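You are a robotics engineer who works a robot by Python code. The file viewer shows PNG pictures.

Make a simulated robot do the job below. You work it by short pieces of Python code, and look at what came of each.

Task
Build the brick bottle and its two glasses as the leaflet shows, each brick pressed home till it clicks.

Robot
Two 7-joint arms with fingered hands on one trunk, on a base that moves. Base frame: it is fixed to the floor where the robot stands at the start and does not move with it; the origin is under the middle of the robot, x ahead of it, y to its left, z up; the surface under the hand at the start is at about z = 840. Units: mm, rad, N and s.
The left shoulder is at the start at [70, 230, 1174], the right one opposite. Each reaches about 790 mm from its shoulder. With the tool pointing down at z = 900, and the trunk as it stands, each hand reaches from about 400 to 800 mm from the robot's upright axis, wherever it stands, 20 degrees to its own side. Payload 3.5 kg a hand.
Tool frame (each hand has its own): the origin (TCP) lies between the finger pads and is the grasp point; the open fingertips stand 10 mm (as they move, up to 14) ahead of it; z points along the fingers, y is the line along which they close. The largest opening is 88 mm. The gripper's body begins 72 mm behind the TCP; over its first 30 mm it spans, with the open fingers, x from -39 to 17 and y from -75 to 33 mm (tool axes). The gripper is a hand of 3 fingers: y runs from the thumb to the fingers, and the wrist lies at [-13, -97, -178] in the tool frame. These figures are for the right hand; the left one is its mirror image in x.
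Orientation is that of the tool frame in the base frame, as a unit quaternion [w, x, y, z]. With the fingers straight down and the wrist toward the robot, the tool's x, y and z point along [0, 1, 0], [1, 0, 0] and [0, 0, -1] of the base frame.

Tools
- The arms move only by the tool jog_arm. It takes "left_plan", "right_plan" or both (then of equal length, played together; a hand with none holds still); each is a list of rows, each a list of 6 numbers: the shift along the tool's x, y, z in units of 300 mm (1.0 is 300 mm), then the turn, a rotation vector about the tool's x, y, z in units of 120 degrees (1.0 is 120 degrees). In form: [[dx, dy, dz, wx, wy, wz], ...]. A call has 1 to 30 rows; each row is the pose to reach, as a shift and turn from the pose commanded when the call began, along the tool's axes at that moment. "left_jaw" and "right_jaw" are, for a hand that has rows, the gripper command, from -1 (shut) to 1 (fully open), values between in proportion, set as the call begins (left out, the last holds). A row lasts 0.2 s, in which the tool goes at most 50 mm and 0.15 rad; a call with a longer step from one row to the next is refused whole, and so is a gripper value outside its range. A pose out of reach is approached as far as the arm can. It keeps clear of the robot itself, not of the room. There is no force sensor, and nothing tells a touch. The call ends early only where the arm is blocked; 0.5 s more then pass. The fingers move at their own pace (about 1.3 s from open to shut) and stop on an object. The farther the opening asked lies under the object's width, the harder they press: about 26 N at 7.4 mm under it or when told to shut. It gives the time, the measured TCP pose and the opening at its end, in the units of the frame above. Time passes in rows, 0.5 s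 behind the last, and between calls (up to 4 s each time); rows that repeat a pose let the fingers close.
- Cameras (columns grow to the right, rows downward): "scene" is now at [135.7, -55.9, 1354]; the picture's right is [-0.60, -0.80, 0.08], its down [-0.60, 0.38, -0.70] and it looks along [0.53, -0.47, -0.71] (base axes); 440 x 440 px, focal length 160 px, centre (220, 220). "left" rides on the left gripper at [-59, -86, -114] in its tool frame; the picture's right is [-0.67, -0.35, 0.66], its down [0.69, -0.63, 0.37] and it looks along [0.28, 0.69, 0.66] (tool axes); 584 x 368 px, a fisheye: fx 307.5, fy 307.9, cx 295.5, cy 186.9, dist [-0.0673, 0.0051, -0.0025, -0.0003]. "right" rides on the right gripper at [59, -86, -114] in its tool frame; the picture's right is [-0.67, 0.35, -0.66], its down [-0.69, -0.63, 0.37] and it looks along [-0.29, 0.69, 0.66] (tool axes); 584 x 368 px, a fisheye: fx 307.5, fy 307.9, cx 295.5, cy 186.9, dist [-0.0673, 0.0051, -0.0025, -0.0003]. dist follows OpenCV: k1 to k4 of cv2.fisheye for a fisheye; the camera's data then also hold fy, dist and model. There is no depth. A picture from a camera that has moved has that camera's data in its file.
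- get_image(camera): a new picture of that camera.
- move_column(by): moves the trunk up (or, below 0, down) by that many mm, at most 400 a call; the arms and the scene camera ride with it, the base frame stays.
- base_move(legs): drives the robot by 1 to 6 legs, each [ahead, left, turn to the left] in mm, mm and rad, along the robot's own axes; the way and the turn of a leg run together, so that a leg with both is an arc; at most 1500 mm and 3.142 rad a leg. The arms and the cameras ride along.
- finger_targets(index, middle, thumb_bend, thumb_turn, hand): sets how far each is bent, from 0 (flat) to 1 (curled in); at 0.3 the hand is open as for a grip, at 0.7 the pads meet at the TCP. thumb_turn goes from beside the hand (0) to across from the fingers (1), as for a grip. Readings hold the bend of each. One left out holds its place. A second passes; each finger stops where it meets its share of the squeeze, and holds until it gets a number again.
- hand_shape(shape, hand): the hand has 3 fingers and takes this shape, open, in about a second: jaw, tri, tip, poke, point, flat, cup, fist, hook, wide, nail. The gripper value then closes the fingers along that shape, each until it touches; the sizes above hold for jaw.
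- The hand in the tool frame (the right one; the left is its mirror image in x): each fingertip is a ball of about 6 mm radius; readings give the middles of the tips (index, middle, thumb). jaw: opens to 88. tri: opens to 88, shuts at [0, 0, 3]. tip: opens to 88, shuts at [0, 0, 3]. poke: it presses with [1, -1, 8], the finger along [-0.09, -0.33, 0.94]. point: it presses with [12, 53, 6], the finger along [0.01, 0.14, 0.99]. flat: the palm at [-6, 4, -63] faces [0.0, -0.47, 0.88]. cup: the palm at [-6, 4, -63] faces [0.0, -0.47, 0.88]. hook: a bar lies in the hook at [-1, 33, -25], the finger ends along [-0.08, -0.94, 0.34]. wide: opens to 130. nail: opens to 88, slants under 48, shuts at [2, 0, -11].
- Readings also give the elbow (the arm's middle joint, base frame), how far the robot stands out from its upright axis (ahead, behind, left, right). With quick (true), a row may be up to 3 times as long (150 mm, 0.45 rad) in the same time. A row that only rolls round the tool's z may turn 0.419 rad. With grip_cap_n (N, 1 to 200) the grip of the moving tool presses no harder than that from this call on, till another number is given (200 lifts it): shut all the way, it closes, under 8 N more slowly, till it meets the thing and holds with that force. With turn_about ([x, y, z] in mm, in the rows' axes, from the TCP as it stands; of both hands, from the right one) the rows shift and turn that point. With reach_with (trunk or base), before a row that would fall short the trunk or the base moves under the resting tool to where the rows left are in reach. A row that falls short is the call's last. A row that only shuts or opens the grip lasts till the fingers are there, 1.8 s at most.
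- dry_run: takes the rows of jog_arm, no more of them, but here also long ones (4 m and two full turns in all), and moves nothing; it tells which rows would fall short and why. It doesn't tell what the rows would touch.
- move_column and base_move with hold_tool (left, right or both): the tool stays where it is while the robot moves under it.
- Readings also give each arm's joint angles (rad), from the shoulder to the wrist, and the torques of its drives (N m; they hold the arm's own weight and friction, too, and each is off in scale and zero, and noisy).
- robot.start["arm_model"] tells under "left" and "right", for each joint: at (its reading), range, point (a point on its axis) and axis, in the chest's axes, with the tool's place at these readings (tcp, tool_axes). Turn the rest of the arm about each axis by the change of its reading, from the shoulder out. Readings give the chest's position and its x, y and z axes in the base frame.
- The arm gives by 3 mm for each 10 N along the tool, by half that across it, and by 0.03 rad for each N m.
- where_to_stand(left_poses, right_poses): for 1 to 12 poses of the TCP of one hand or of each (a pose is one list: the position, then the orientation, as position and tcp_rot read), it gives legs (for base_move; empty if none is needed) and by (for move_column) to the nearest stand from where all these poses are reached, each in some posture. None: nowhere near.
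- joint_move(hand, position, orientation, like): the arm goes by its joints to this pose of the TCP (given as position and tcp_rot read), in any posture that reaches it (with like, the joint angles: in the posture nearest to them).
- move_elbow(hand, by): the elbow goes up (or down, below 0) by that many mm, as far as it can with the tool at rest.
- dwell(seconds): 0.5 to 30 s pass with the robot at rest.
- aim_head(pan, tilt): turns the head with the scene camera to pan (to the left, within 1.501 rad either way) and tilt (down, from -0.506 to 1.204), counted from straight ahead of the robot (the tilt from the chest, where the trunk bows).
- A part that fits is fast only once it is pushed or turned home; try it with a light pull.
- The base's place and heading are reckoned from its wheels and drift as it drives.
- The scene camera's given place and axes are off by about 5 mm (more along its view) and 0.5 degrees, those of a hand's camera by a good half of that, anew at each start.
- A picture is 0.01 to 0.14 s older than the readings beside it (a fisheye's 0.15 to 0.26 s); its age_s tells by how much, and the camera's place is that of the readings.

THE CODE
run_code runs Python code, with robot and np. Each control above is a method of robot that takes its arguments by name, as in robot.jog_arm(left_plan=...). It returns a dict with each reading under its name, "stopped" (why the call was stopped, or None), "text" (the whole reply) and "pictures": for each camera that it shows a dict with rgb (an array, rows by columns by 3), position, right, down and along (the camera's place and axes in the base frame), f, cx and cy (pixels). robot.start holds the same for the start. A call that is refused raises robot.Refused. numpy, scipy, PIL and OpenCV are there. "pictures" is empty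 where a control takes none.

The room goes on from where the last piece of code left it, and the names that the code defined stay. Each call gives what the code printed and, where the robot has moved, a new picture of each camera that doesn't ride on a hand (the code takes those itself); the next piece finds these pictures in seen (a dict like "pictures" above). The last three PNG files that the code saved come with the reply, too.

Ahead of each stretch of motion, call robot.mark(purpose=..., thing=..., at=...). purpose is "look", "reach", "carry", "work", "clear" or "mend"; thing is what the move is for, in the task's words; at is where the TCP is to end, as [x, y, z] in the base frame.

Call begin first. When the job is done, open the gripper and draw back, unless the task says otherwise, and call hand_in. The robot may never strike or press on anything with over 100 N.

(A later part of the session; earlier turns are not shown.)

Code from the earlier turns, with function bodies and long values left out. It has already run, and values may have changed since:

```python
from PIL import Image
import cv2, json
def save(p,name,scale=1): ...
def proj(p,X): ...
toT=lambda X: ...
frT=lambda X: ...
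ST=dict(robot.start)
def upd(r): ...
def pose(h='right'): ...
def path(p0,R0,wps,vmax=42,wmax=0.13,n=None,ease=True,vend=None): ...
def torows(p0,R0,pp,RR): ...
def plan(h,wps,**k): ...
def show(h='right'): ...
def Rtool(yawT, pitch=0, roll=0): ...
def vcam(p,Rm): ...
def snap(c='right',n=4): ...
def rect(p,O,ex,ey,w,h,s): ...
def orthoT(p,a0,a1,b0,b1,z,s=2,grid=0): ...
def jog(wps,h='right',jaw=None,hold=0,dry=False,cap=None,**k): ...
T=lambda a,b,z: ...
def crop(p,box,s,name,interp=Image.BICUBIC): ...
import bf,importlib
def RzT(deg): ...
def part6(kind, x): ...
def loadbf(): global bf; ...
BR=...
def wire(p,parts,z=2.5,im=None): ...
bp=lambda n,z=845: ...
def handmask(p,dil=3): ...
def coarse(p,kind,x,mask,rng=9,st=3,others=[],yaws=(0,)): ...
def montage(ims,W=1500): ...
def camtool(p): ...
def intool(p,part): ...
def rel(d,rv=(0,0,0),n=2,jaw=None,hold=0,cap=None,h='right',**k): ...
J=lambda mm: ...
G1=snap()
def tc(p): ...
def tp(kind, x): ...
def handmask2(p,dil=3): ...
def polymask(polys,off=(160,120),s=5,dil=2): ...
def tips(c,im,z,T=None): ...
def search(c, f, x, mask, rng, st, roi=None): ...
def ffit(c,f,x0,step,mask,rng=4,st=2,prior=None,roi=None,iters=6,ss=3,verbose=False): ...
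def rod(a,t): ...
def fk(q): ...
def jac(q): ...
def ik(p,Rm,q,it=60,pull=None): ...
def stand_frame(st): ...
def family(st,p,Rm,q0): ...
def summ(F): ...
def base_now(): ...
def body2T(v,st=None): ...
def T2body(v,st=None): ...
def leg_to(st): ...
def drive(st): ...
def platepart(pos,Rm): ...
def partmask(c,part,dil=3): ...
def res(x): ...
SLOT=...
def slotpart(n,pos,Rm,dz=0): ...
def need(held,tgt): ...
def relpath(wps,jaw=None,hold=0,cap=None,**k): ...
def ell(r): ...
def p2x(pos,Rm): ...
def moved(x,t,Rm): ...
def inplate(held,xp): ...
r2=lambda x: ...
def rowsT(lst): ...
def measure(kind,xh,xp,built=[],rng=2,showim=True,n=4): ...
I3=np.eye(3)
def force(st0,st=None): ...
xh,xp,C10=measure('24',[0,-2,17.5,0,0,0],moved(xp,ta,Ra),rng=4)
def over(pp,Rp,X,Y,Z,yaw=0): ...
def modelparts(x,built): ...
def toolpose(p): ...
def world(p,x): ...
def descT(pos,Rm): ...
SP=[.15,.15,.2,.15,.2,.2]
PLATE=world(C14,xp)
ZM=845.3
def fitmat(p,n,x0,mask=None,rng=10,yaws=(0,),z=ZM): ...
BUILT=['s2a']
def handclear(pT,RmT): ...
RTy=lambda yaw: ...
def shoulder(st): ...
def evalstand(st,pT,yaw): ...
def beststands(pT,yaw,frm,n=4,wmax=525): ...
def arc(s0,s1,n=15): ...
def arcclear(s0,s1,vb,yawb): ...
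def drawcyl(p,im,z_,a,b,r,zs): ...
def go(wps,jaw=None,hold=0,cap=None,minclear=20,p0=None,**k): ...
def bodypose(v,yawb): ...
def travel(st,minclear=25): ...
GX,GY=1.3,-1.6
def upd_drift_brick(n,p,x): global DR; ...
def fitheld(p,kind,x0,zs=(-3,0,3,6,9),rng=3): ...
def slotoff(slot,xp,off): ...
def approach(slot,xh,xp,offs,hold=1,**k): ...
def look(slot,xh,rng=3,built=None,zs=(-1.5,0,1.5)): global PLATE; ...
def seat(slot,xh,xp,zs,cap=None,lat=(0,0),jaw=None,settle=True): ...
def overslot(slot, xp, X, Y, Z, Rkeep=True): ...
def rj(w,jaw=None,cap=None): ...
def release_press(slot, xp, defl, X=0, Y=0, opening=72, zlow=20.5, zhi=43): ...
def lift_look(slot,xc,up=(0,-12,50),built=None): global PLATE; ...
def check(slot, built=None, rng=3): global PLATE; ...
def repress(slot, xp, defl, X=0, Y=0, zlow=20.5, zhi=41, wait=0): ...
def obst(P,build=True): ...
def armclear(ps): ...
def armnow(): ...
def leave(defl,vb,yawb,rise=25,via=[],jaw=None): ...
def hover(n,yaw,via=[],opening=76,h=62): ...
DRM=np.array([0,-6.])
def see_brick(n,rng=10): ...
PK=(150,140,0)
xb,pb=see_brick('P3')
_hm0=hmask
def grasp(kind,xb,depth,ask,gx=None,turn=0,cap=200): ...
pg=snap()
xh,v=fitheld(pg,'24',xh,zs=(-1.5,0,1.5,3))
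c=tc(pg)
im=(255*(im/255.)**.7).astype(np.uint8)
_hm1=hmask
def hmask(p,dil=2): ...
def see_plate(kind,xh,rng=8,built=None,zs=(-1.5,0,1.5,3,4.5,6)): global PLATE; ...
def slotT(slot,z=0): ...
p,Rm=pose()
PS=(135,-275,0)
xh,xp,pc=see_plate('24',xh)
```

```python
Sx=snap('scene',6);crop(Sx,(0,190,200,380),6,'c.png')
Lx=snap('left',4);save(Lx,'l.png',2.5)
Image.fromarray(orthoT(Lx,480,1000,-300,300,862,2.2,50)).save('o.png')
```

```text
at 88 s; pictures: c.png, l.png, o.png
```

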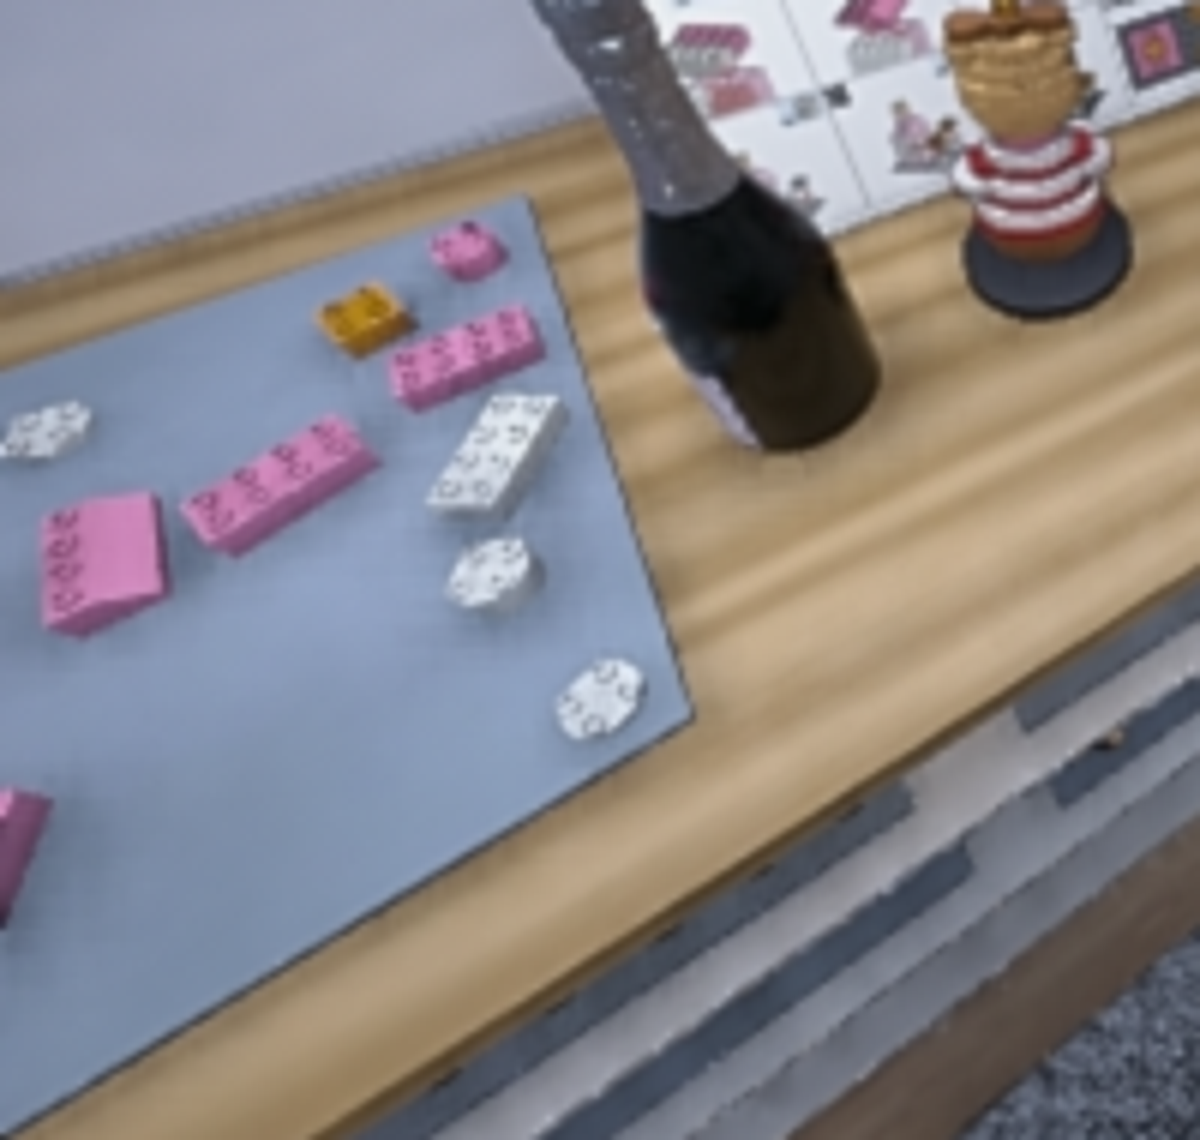

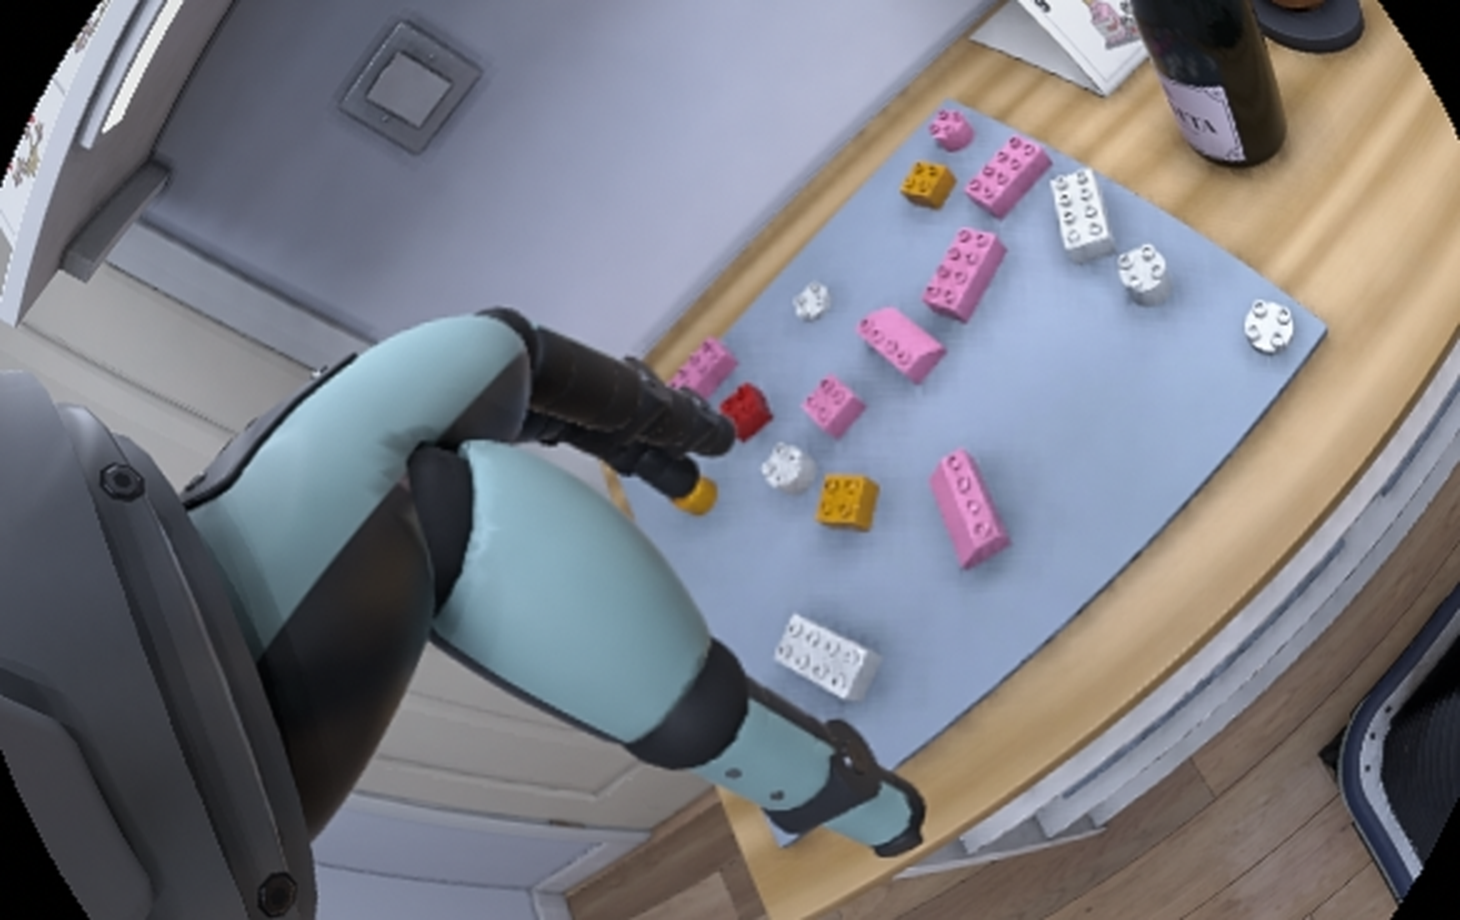

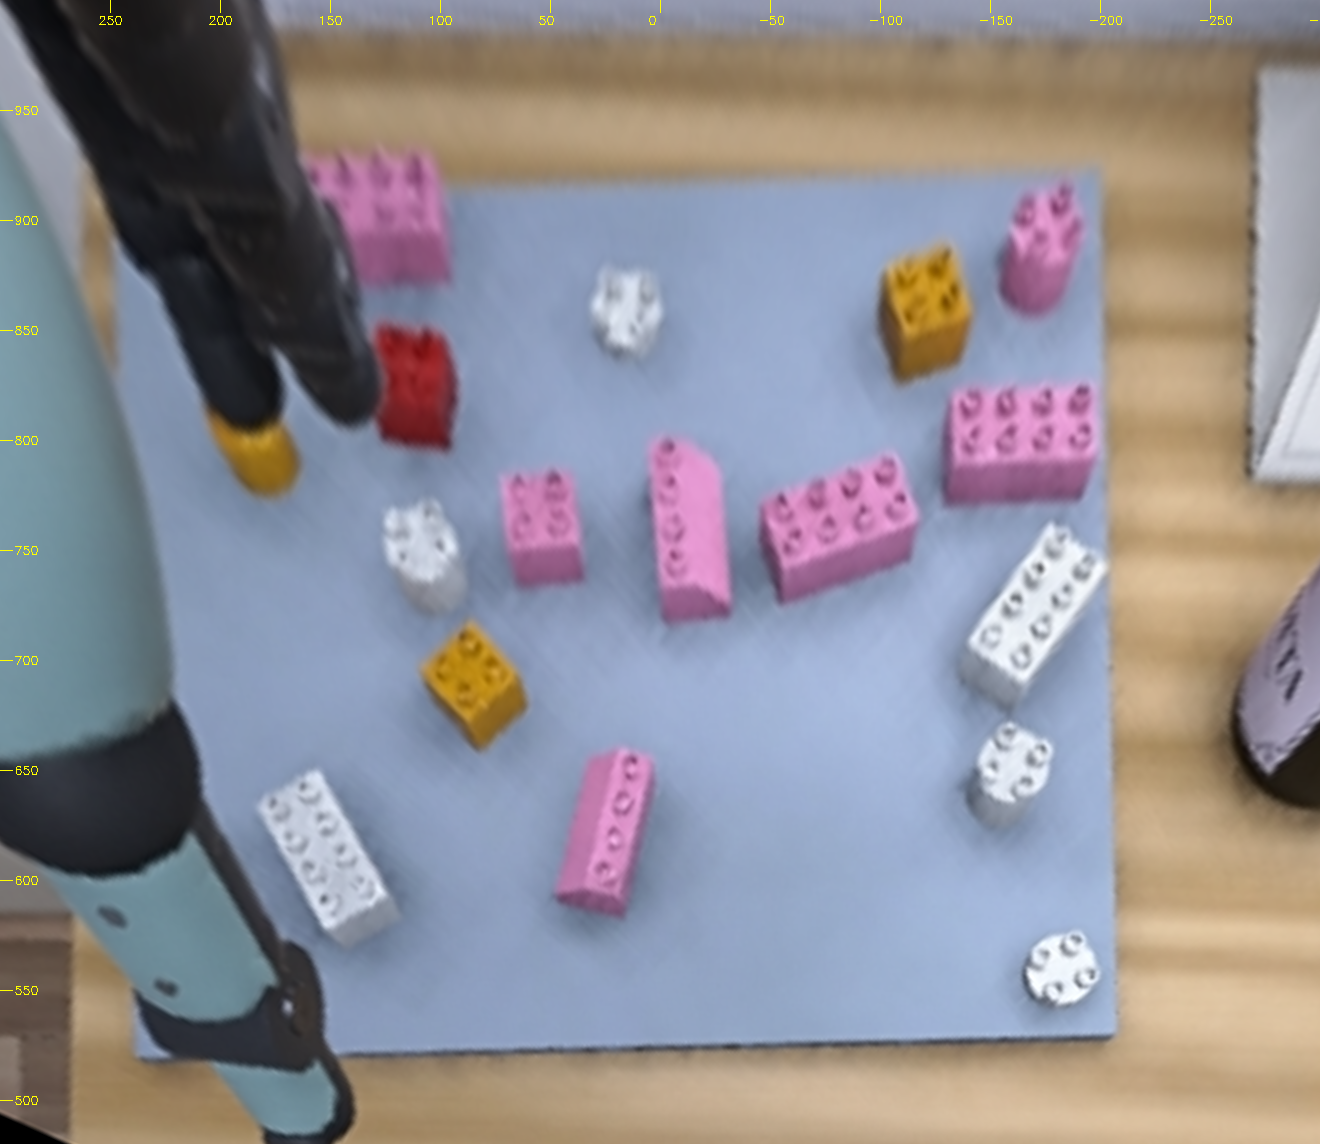

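```python
def gcrop(p,box=(220,150,390,320),z=5,g=.55,T=True):
    c=tc(p);im=cv2.resize(p['rgb'],None,fx=z,fy=z,interpolation=cv2.INTER_CUBIC)
    if T: im=tips(c,im,z)
    im=(255*(im/255.)**g).astype(np.uint8);return im[box[1]*z:box[3]*z,box[0]*z:box[2]*z]
print(pg['st']['right_fingertips'],pg['st']['right_bend'],pc['st']['right_fingertips'],pc['st']['right_bend'])
Image.fromarray(montage([gcrop(pg),gcrop(pc),gcrop(C10,(210,150,380,320)),gcrop(G1,(210,150,380,320))],1750)).save('c.png')
```

```text
[[5.4, 16.7, 3.2], [-8.9, 17.9, 2.5], [-0.1, -18.6, 1.6]] [0.6, 0.6, 0.59, 1.0] [[4.7, 18.6, 3.1], [-9.3, 18.9, 3.2], [0.2, -19.2, 2.4]] [0.58, 0.58, 0.59, 1.0]
at 88 s; pictures: c.png
```

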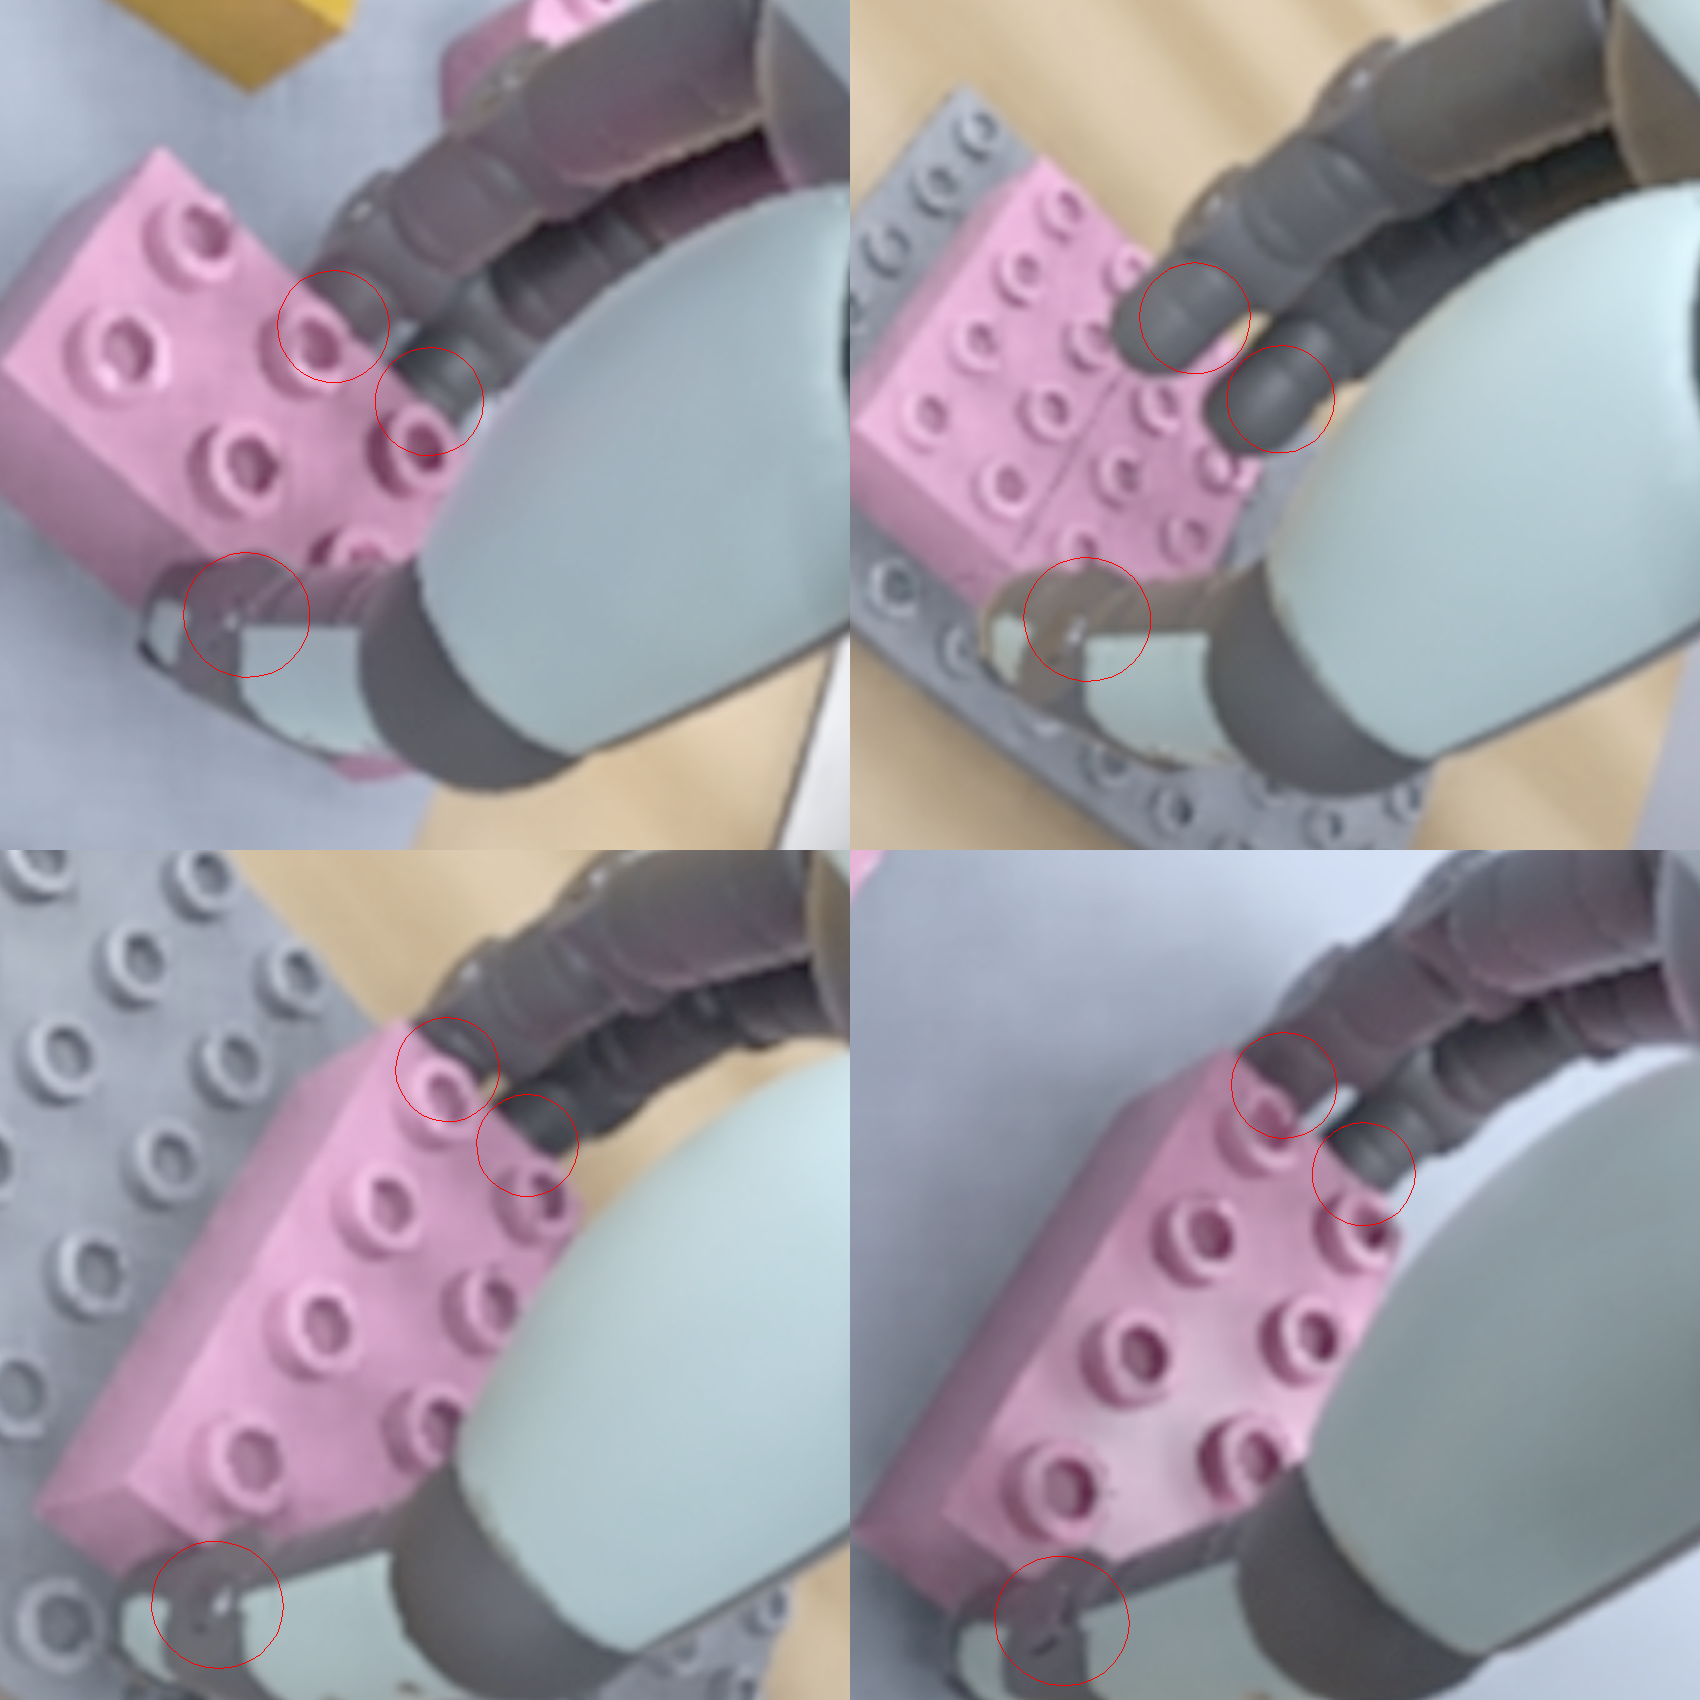

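```python
BR['P3']=['24',792,-155.5,-86.7]
robot.mark(purpose='mend',thing='pink 2x4 brick',at=list(T(792,-162,862)))
travel((150,150,0))
hover('P3',3.3,via=[(T(560,-185,938),Rtool(3)),(T(665,-130,925),Rtool(3.3))],opening=46)
xb,pb=see_brick('P3',rng=12.5)
```

```text
leg [13.956, 422.505, 0.003] now [146.5 138.2   0.6]
arc clear 37
rows 10 clear 50 elbow [ 428.7 -293.9 1061. ]
right t=94.2 pos [ 688.  -420.5  907. ] T [ 789.6 -163.2  907. ] yawT 3.3 z-axis [    2.     4. -1000.] open 44.7 q [0.983, 0.981, -0.661, 1.415, 1.302, -1.307, 0.862] base [184.5, 80.3, -0.335]
arm clear 38
P3 pred [0.68, 0.88, 61.57, 89.83, -0.04, -0.3] fit [-2.55, -0.18, 61.37, 91.21, -0.04, -0.3] [0.05, 0.08, 0.13, 0.06] 0.56
drift [-2.4 -9.5]
at 95 s; pictures: scene, r.png, c.png
```

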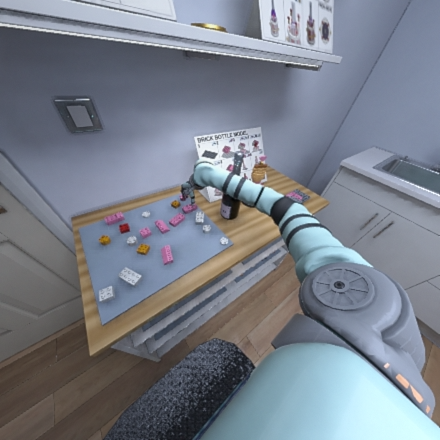

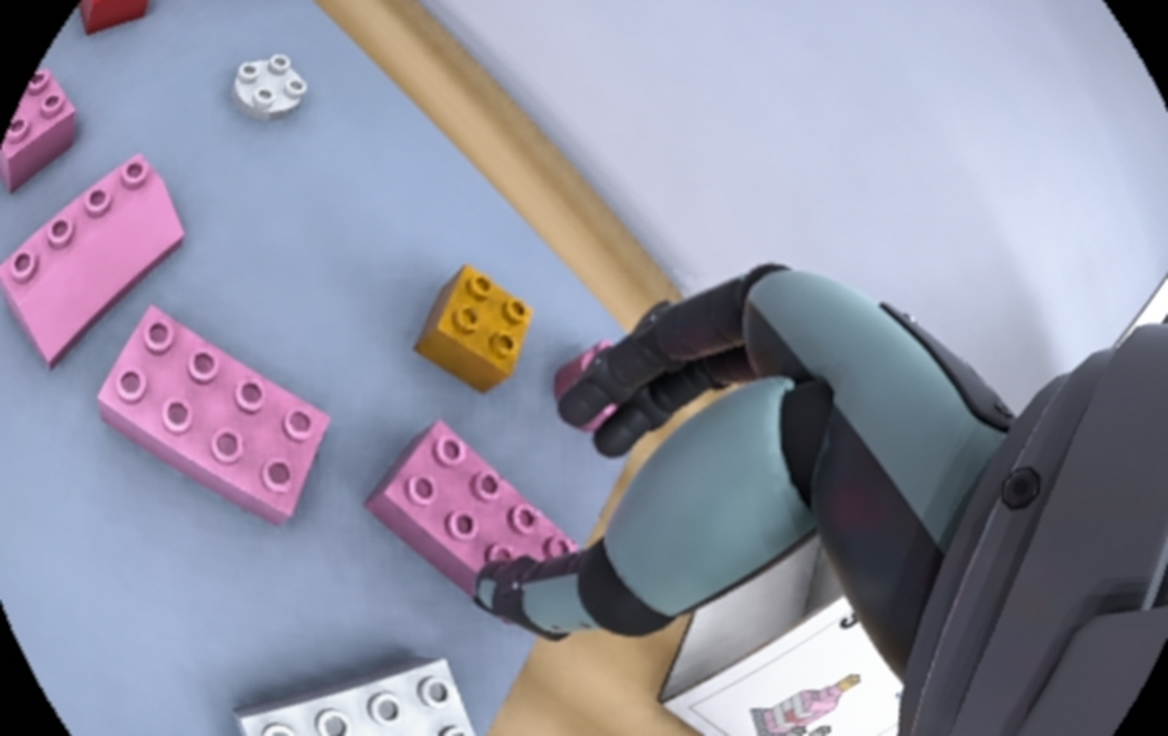

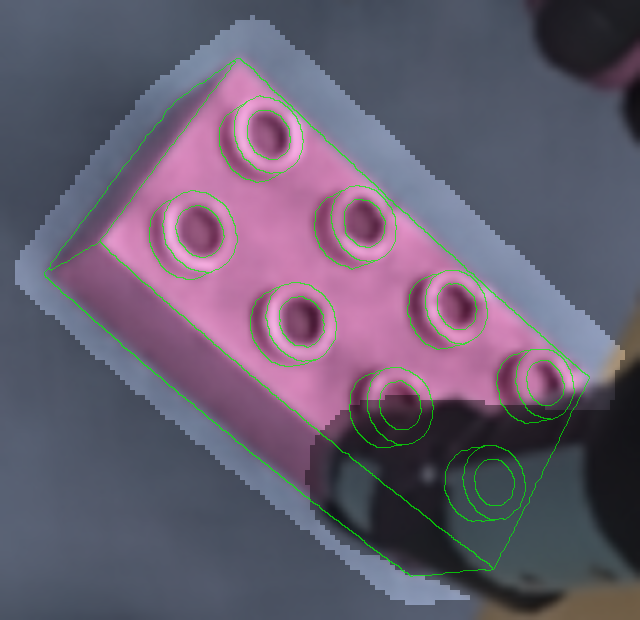

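```python
xh=grasp('24',xb,16.0,0,turn=90,cap=5)
z1=ST['right_position'][2]
robot.mark(purpose='carry',thing='pink 2x4 brick',at=list(frT(slotT('s3p',18))))
rj([(np.array([0,0,-z]),I3) for z in (6,16,30,42)]);upd(robot.dwell(seconds=.5));show();print(ST['right_fingertips'],ST['right_bend'])
pg=snap();xh,v=fitheld(pg,'24',xh,zs=(-1.5,0,1.5,3,4.5))
Image.fromarray(montage([bf.overlay(v,5),gcrop(pg,(200,150,370,320))],1800)).save('c.png')
```

```text
right t=97.3 pos [ 688.5 -425.   865.1] T [ 791.6 -167.3  865.1] yawT 2.1 z-axis [    0.    -7. -1000.] open 16.5 q [0.935, 0.93, -0.682, 1.356, 1.203, -1.216, 0.841] base [184.5, 80.3, -0.335]
z before 860.4 [[6.0, 15.8, 5.3], [-9.3, 16.3, 3.9], [0.4, -19.9, 3.0]] [0.59, 0.59, 0.62, 1.0]
right t=99.0 pos [ 688.8 -425.8  903.5] T [ 792.2 -167.9  903.5] yawT 2.1 z-axis [   -1.    -6. -1000.] open 18.6 q [0.981, 0.974, -0.663, 1.405, 1.279, -1.312, 0.876] base [184.5, 80.3, -0.335]
[[4.5, 13.2, 4.0], [-9.2, 13.4, 2.1], [0.1, -21.6, 3.6]] [0.63, 0.63, 0.58, 1.0]
held [-0.1, -6.29, 22.33, 91.72, 3.18, -0.53] [0.1, 0.13, 0.14, 0.1, 0.14, 0.14] 0.68
at 99 s; pictures: scene, c.png
```

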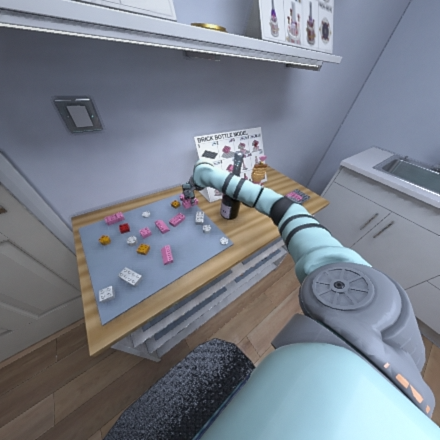

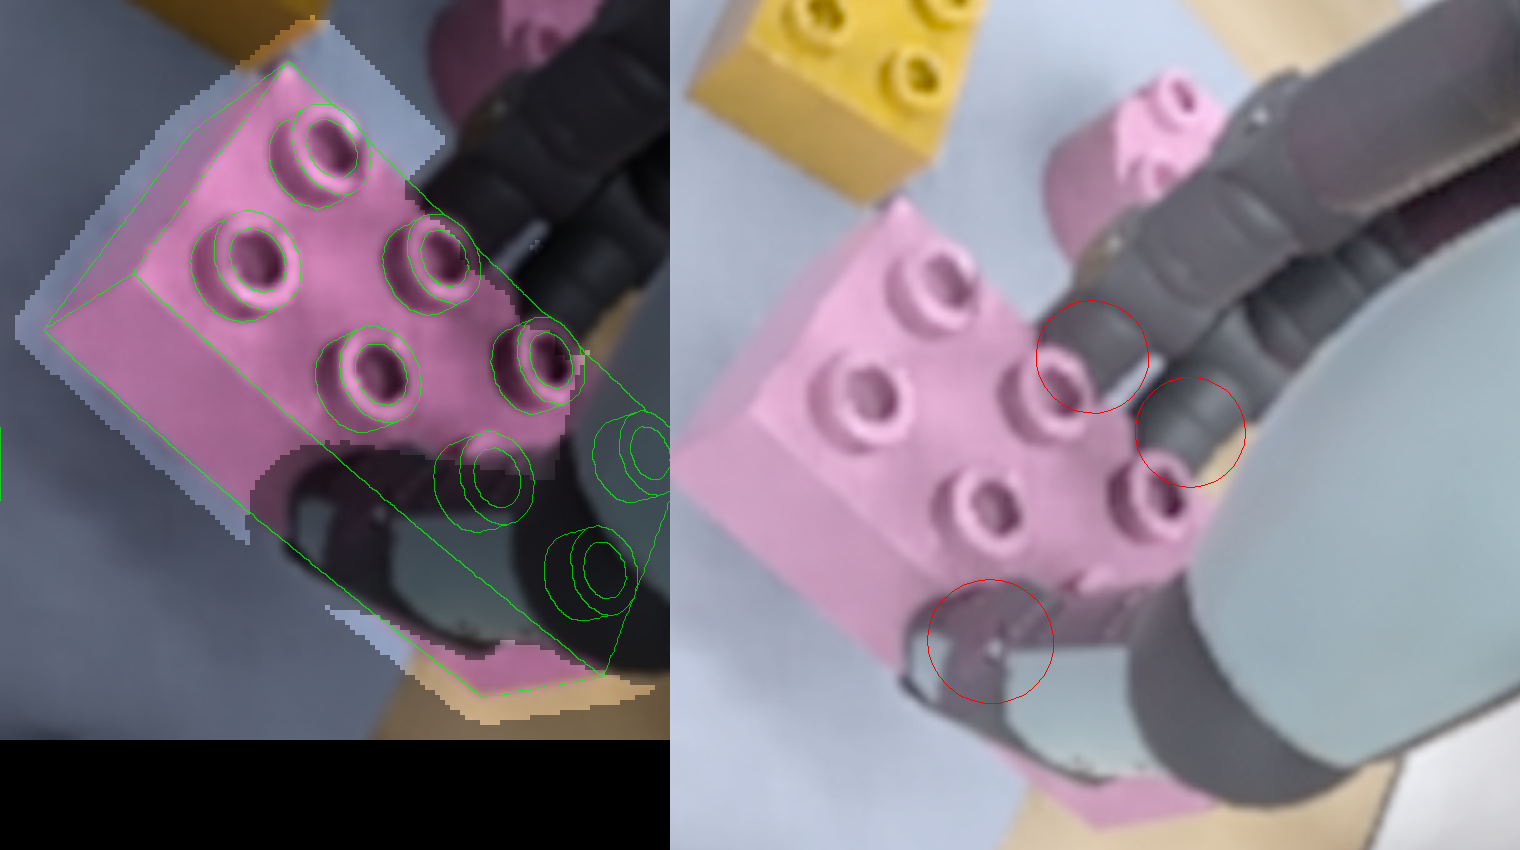

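```python
robot.mark(purpose='mend',thing='pink 2x4 brick',at=list(T(792,-167,862)))
p,Rm=pose();d=p[2]-ZM-xh[2]-0.5
rj([(np.array([0,2.5*f,d*f]),I3) for f in (.5,.85,1)])
rel([0,0,0],n=1,jaw=J(42));upd(robot.dwell(seconds=.5));show()
pg=snap();xb,v=fitheld(pg,'24',[0,-6,22.5,91,0,0],zs=(-1.5,0,1.5))
xb[4:]=0
tq,Rq=need(tp('24',[GX,GY,16,90,0,0]),tp('24',xb));relpath([(tq,Rq)],n=2);upd(robot.dwell(seconds=.5));show();print(ST['right_joint torques'])
EX=[snap()]
for ask in (36,32.5,29):
    rel([0,0,0],n=1,jaw=J(ask),cap=5);upd(robot.dwell(seconds=.5));show();print(ask,ST['right_fingertips'],ST['right_joint torques'])
    EX.append(snap())
    if ST['right_position'][2]>863.2: break
for p in EX: fitheld(p,'24',[GX,GY,16,90,0,0],zs=(0,1.5,3))
Image.fromarray(montage([gcrop(p,(210,150,380,320)) for p in EX],1750)).save('c.png')
```

```text
right t=101.5 pos [ 691.5 -428.1  868.1] T [ 795.5 -169.2  868.1] yawT 2.2 z-axis [   -4.    -5. -1000.] open 40.6 q [0.944, 0.929, -0.677, 1.347, 1.211, -1.227, 0.834] base [184.5, 80.3, -0.335]
held [0.65, -3.57, 22.76, 88.07, -0.59, 0.14] [0.07, 0.1, 0.1, 0.07, 0.11, 0.1] 0.57
right t=102.8 pos [ 689.2 -426.   862.1] T [ 792.6 -168.   862.1] yawT 3.7 z-axis [   -4.    -5. -1000.] open 40.6 q [0.932, 0.927, -0.677, 1.34, 1.22, -1.201, 0.785] base [184.5, 80.3, -0.335]
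[11.56, 5.74, 4.04, 2.54, -0.08, 0.3, 0.07]
right t=103.9 pos [ 689.2 -426.   862.1] T [ 792.6 -168.   862.1] yawT 3.7 z-axis [   -4.    -5. -1000.] open 35.8 q [0.932, 0.927, -0.677, 1.34, 1.22, -1.201, 0.785] base [184.5, 80.3, -0.335]
36 [[4.6, 24.9, 3.5], [-8.8, 24.0, 2.5], [0.6, -23.5, 2.8]] [11.41, 5.47, 3.89, 2.42, -0.12, 0.32, 0.05]
right t=105.1 pos [ 689.2 -426.   862. ] T [ 792.6 -168.   862. ] yawT 3.7 z-axis [   -4.    -5. -1000.] open 32.5 q [0.932, 0.927, -0.677, 1.34, 1.22, -1.201, 0.785] base [184.5, 80.3, -0.335]
32.5 [[4.6, 21.9, 3.1], [-8.8, 21.5, 3.1], [-0.5, -22.9, 1.7]] [11.21, 5.77, 4.06, 2.56, -0.06, 0.29, 0.07]
right t=106.5 pos [ 689.4 -427.   863.1] T [ 793.2 -168.8  863.1] yawT 3.8 z-axis [   -2.    -7. -1000.] open 30.2 q [0.934, 0.927, -0.677, 1.339, 1.222, -1.203, 0.785] base [184.5, 80.3, -0.335]
29 [[5.4, 20.6, 3.3], [-8.9, 19.9, 2.9], [0.1, -21.1, 1.6]] [9.91, 5.07, 3.23, 2.24, 0.12, -0.11, 0.05]
held [0.83, -1.9, 16.45, 89.65, -0.62, 0.11] [0.06, 0.1, 0.09, 0.08, 0.11, 0.1] 0.52
held [0.89, -1.41, 16.51, 89.75, -0.55, 0.13] [0.06, 0.11, 0.1, 0.08, 0.11, 0.1] 0.52
held [0.93, -1.7, 16.41, 90.23, -0.46, 0.08] [0.07, 0.11, 0.1, 0.08, 0.12, 0.1] 0.54
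held [0.73, -1.25, 18.44, 90.59, -0.52, 0.25] [0.07, 0.12, 0.11, 0.08, 0.12, 0.1] 0.55
at 106 s; pictures: scene, c.png
```

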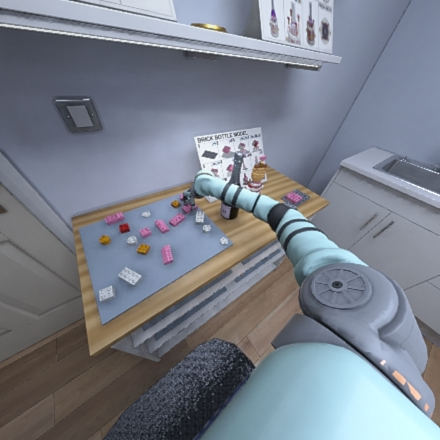

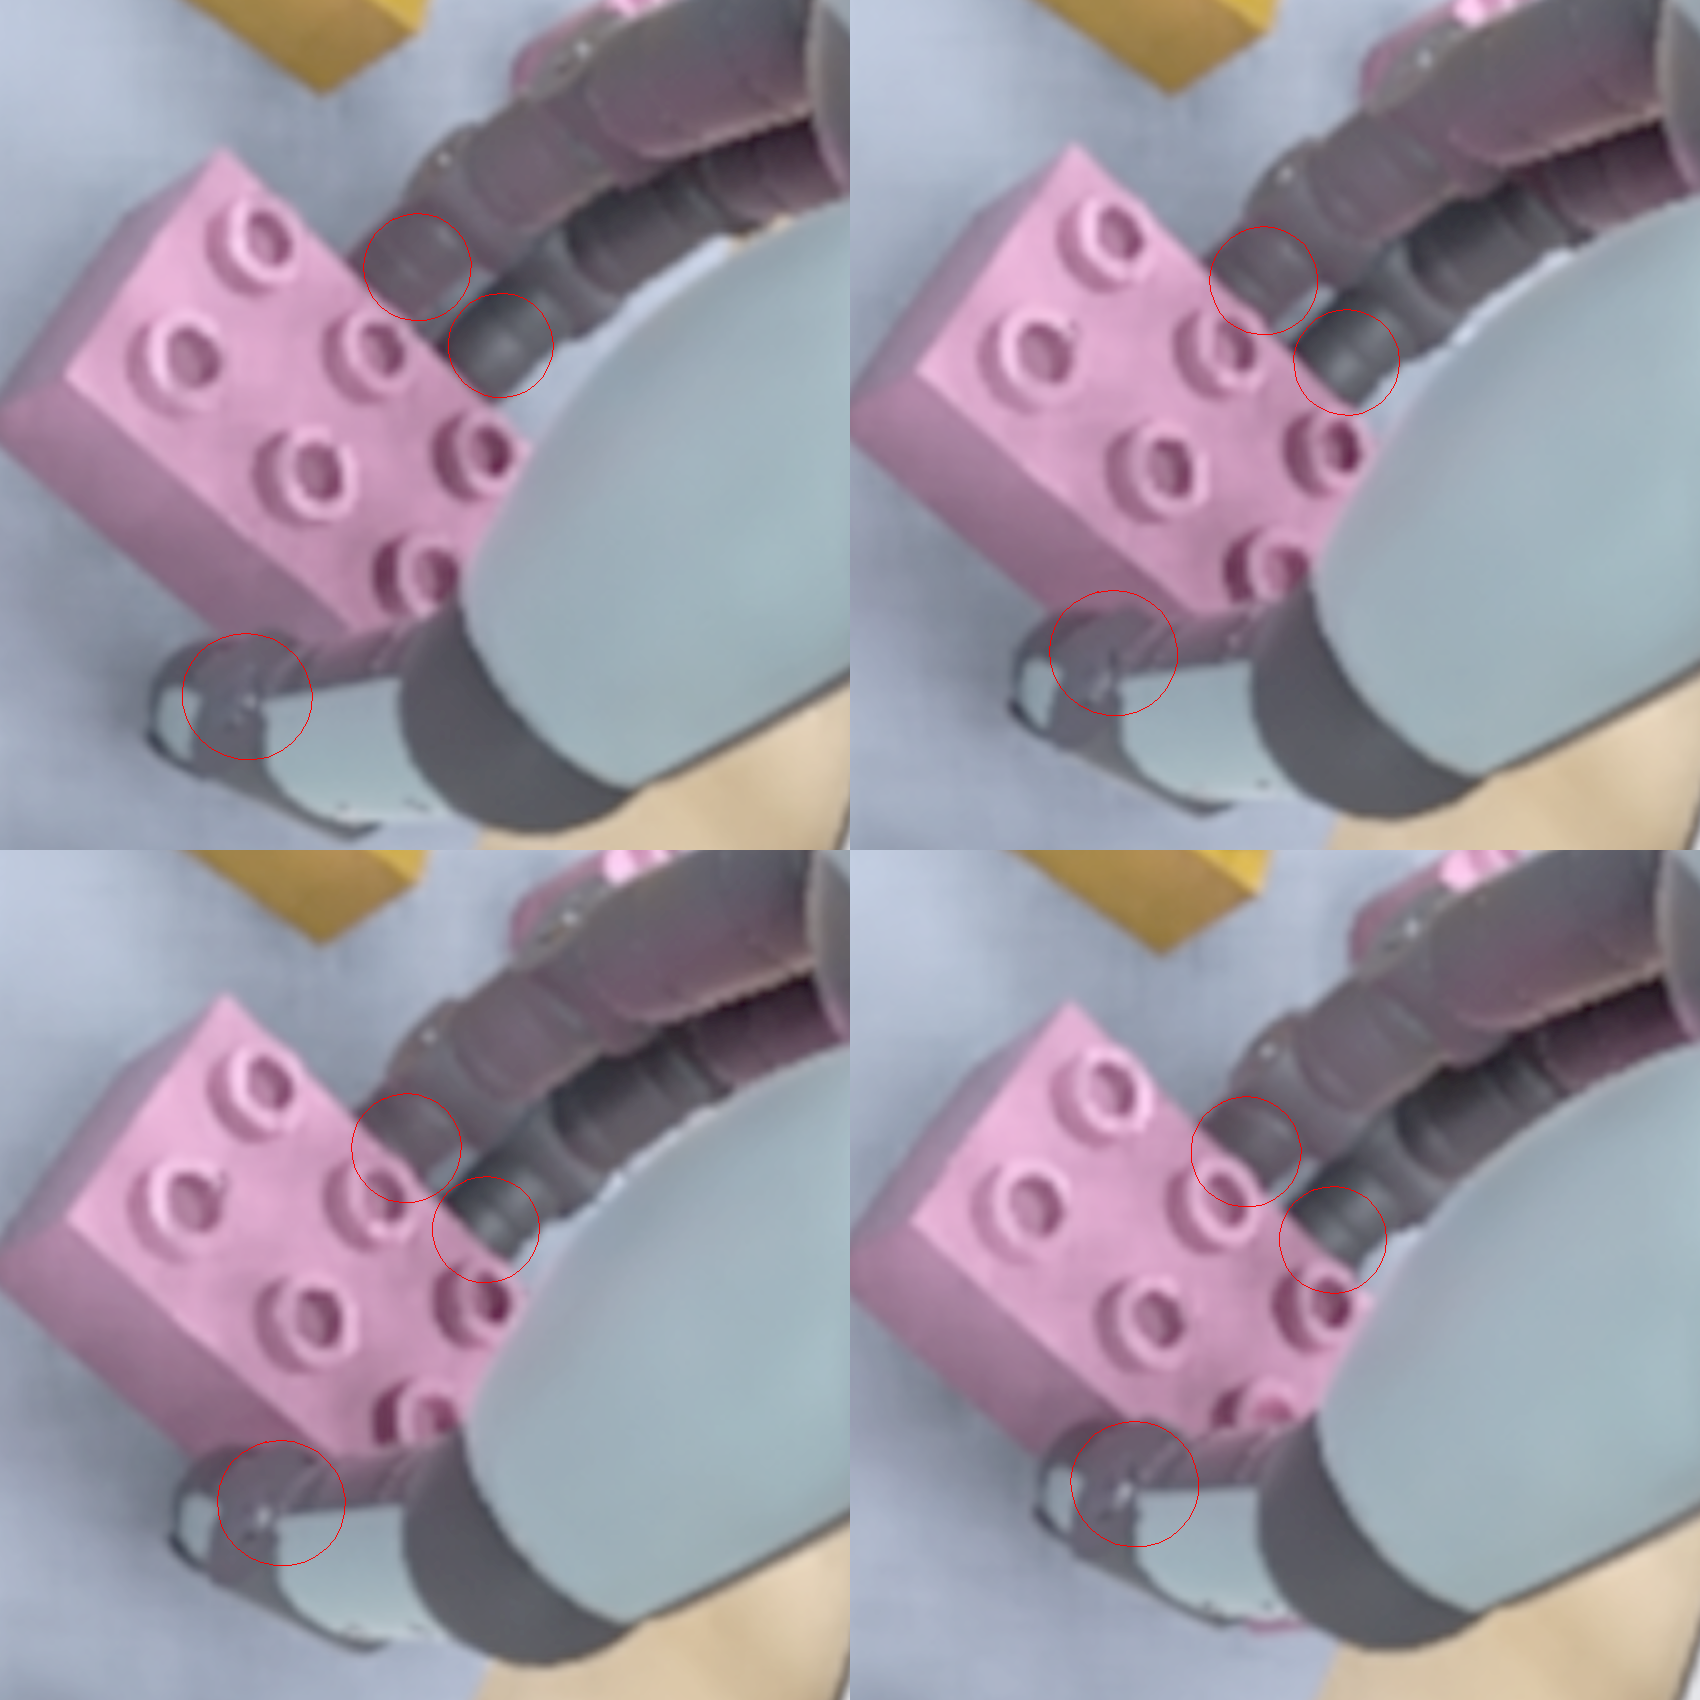

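```python
rj([(np.array([0,0,-z]),I3) for z in (4,10,14)]);upd(robot.dwell(seconds=.5));show();print(ST['right_fingertips'],ST['right_joint torques'])
p1=snap();xh,v=fitheld(p1,'24',[GX,GY,19,90,0,0],zs=(-1.5,0,1.5,3,4.5,7.5,10.5))
Image.fromarray(montage([bf.overlay(v,5),gcrop(p1,(200,150,370,320))],1800)).save('c.png')
```

```text
right t=108.1 pos [ 688.4 -426.7  875.6] T [ 792.1 -168.9  875.6] yawT 3.8 z-axis [   -2.    -7. -1000.] open 29.5 q [0.948, 0.944, -0.67, 1.36, 1.246, -1.234, 0.799] base [184.5, 80.3, -0.335]
[[5.9, 20.3, 2.8], [-8.9, 20.5, 3.3], [0.3, -21.3, 2.1]] [11.53, 5.41, 3.91, 2.26, -0.1, 0.29, 0.05]
held [1.27, -1.94, 30.48, 89.82, -0.31, 0.17] [0.08, 0.11, 0.12, 0.07, 0.13, 0.11] 0.56
at 108 s; pictures: scene, c.png
```

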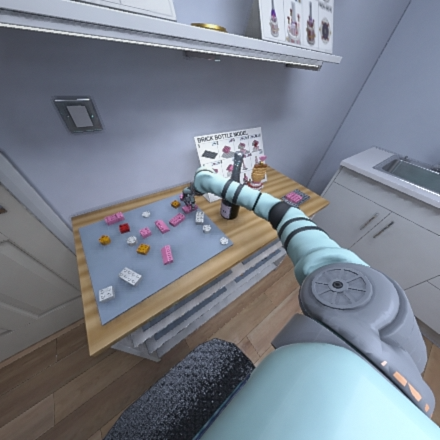

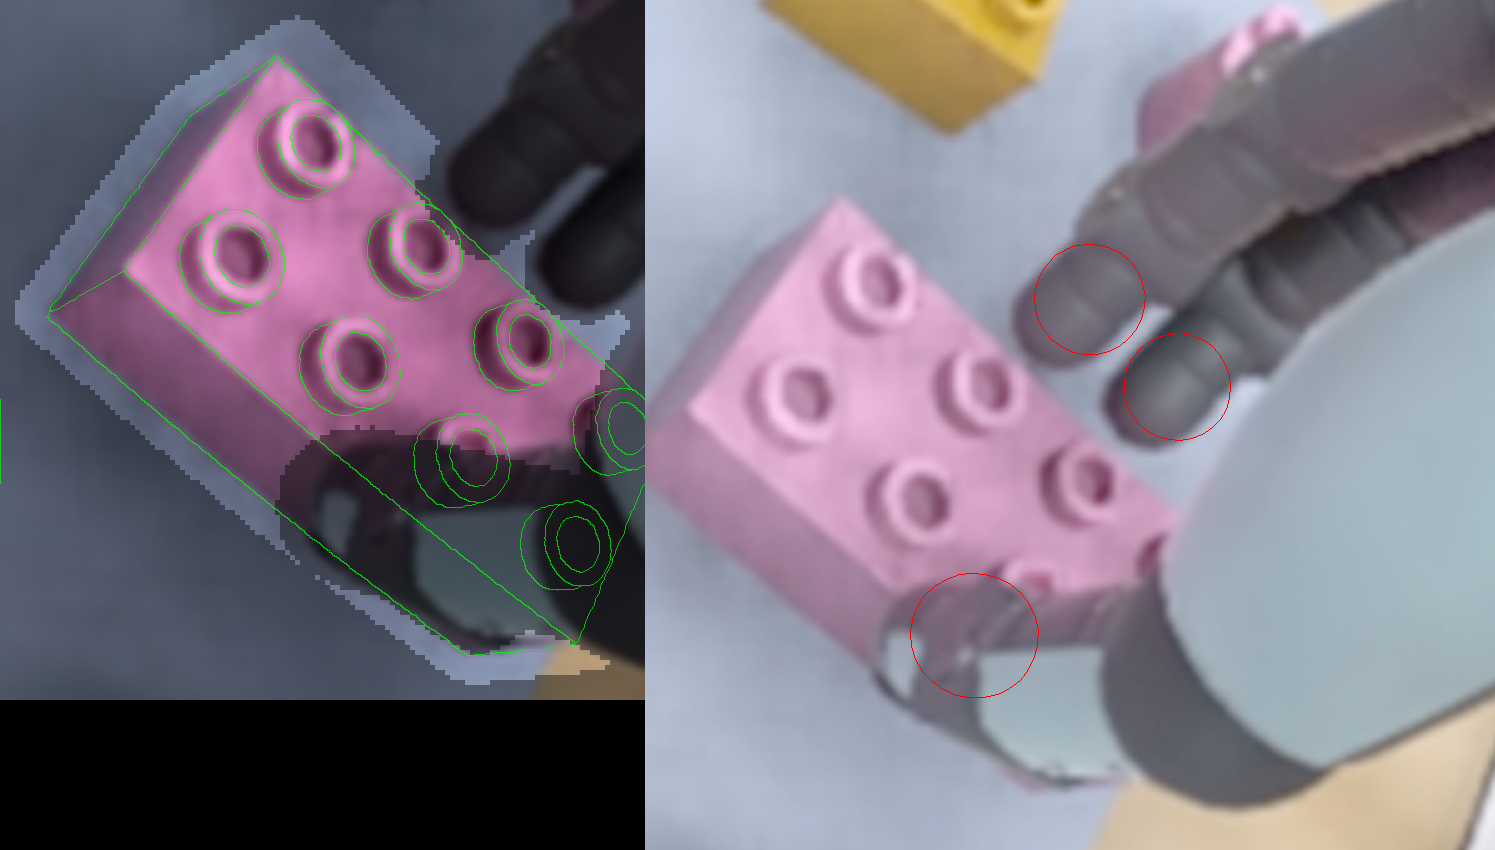

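```python
xb=xh.copy();xb[4:]=0
tq,Rq=need(tp('24',[GX,GY,12.3,90,0,0]),tp('24',xb))
rj([(tq*0,I3),(tq*.1,Rq),(tq*.6,Rq),(tq*.9,Rq),(tq,Rq)],jaw=J(40));upd(robot.dwell(seconds=.5));show();print(ST['right_joint torques'])
p1=snap()
r=rel([0,0,0],n=1,jaw=-1,cap=8);upd(robot.dwell(seconds=.5));show();print(ST['right_fingertips'],ST['right_joint torques'])
p2=snap()
for p in (p1,p2): xh,v=fitheld(p,'24',[GX,GY,12.3,90,0,0],zs=(-1.5,0,1.5,3,4.5))
Image.fromarray(montage([gcrop(p,(210,150,380,320)) for p in (p1,p2)],1750)).save('c.png')
```

```text
right t=110.3 pos [ 688.3 -427.3  859.1] T [ 792.2 -169.5  859.1] yawT 3.8 z-axis [   -4.    -5. -1000.] open 39.9 q [0.927, 0.923, -0.677, 1.335, 1.213, -1.19, 0.78] base [184.5, 80.3, -0.335]
[10.71, 5.7, 3.86, 2.37, -0.04, 0.17, 0.08]
right t=111.9 pos [ 689.6 -426.4  860.3] T [ 793.1 -168.2  860.3] yawT 3.8 z-axis [   -1.    -6. -1000.] open 20.4 q [0.93, 0.923, -0.675, 1.335, 1.215, -1.194, 0.78] base [184.5, 80.3, -0.335]
[[5.7, 14.6, 3.0], [-8.9, 15.4, 3.5], [-0.2, -19.8, 3.3]] [8.35, 4.64, 2.41, 1.47, 0.26, -0.42, 0.0]
held [1.17, -1.56, 13.11, 89.81, -0.55, 0.24] [0.06, 0.1, 0.09, 0.08, 0.1, 0.09] 0.52
held [1.02, -4.27, 15.74, 90.53, 0.01, 0.31] [0.07, 0.12, 0.11, 0.08, 0.12, 0.1] 0.55
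at 112 s; pictures: scene, c.png
```

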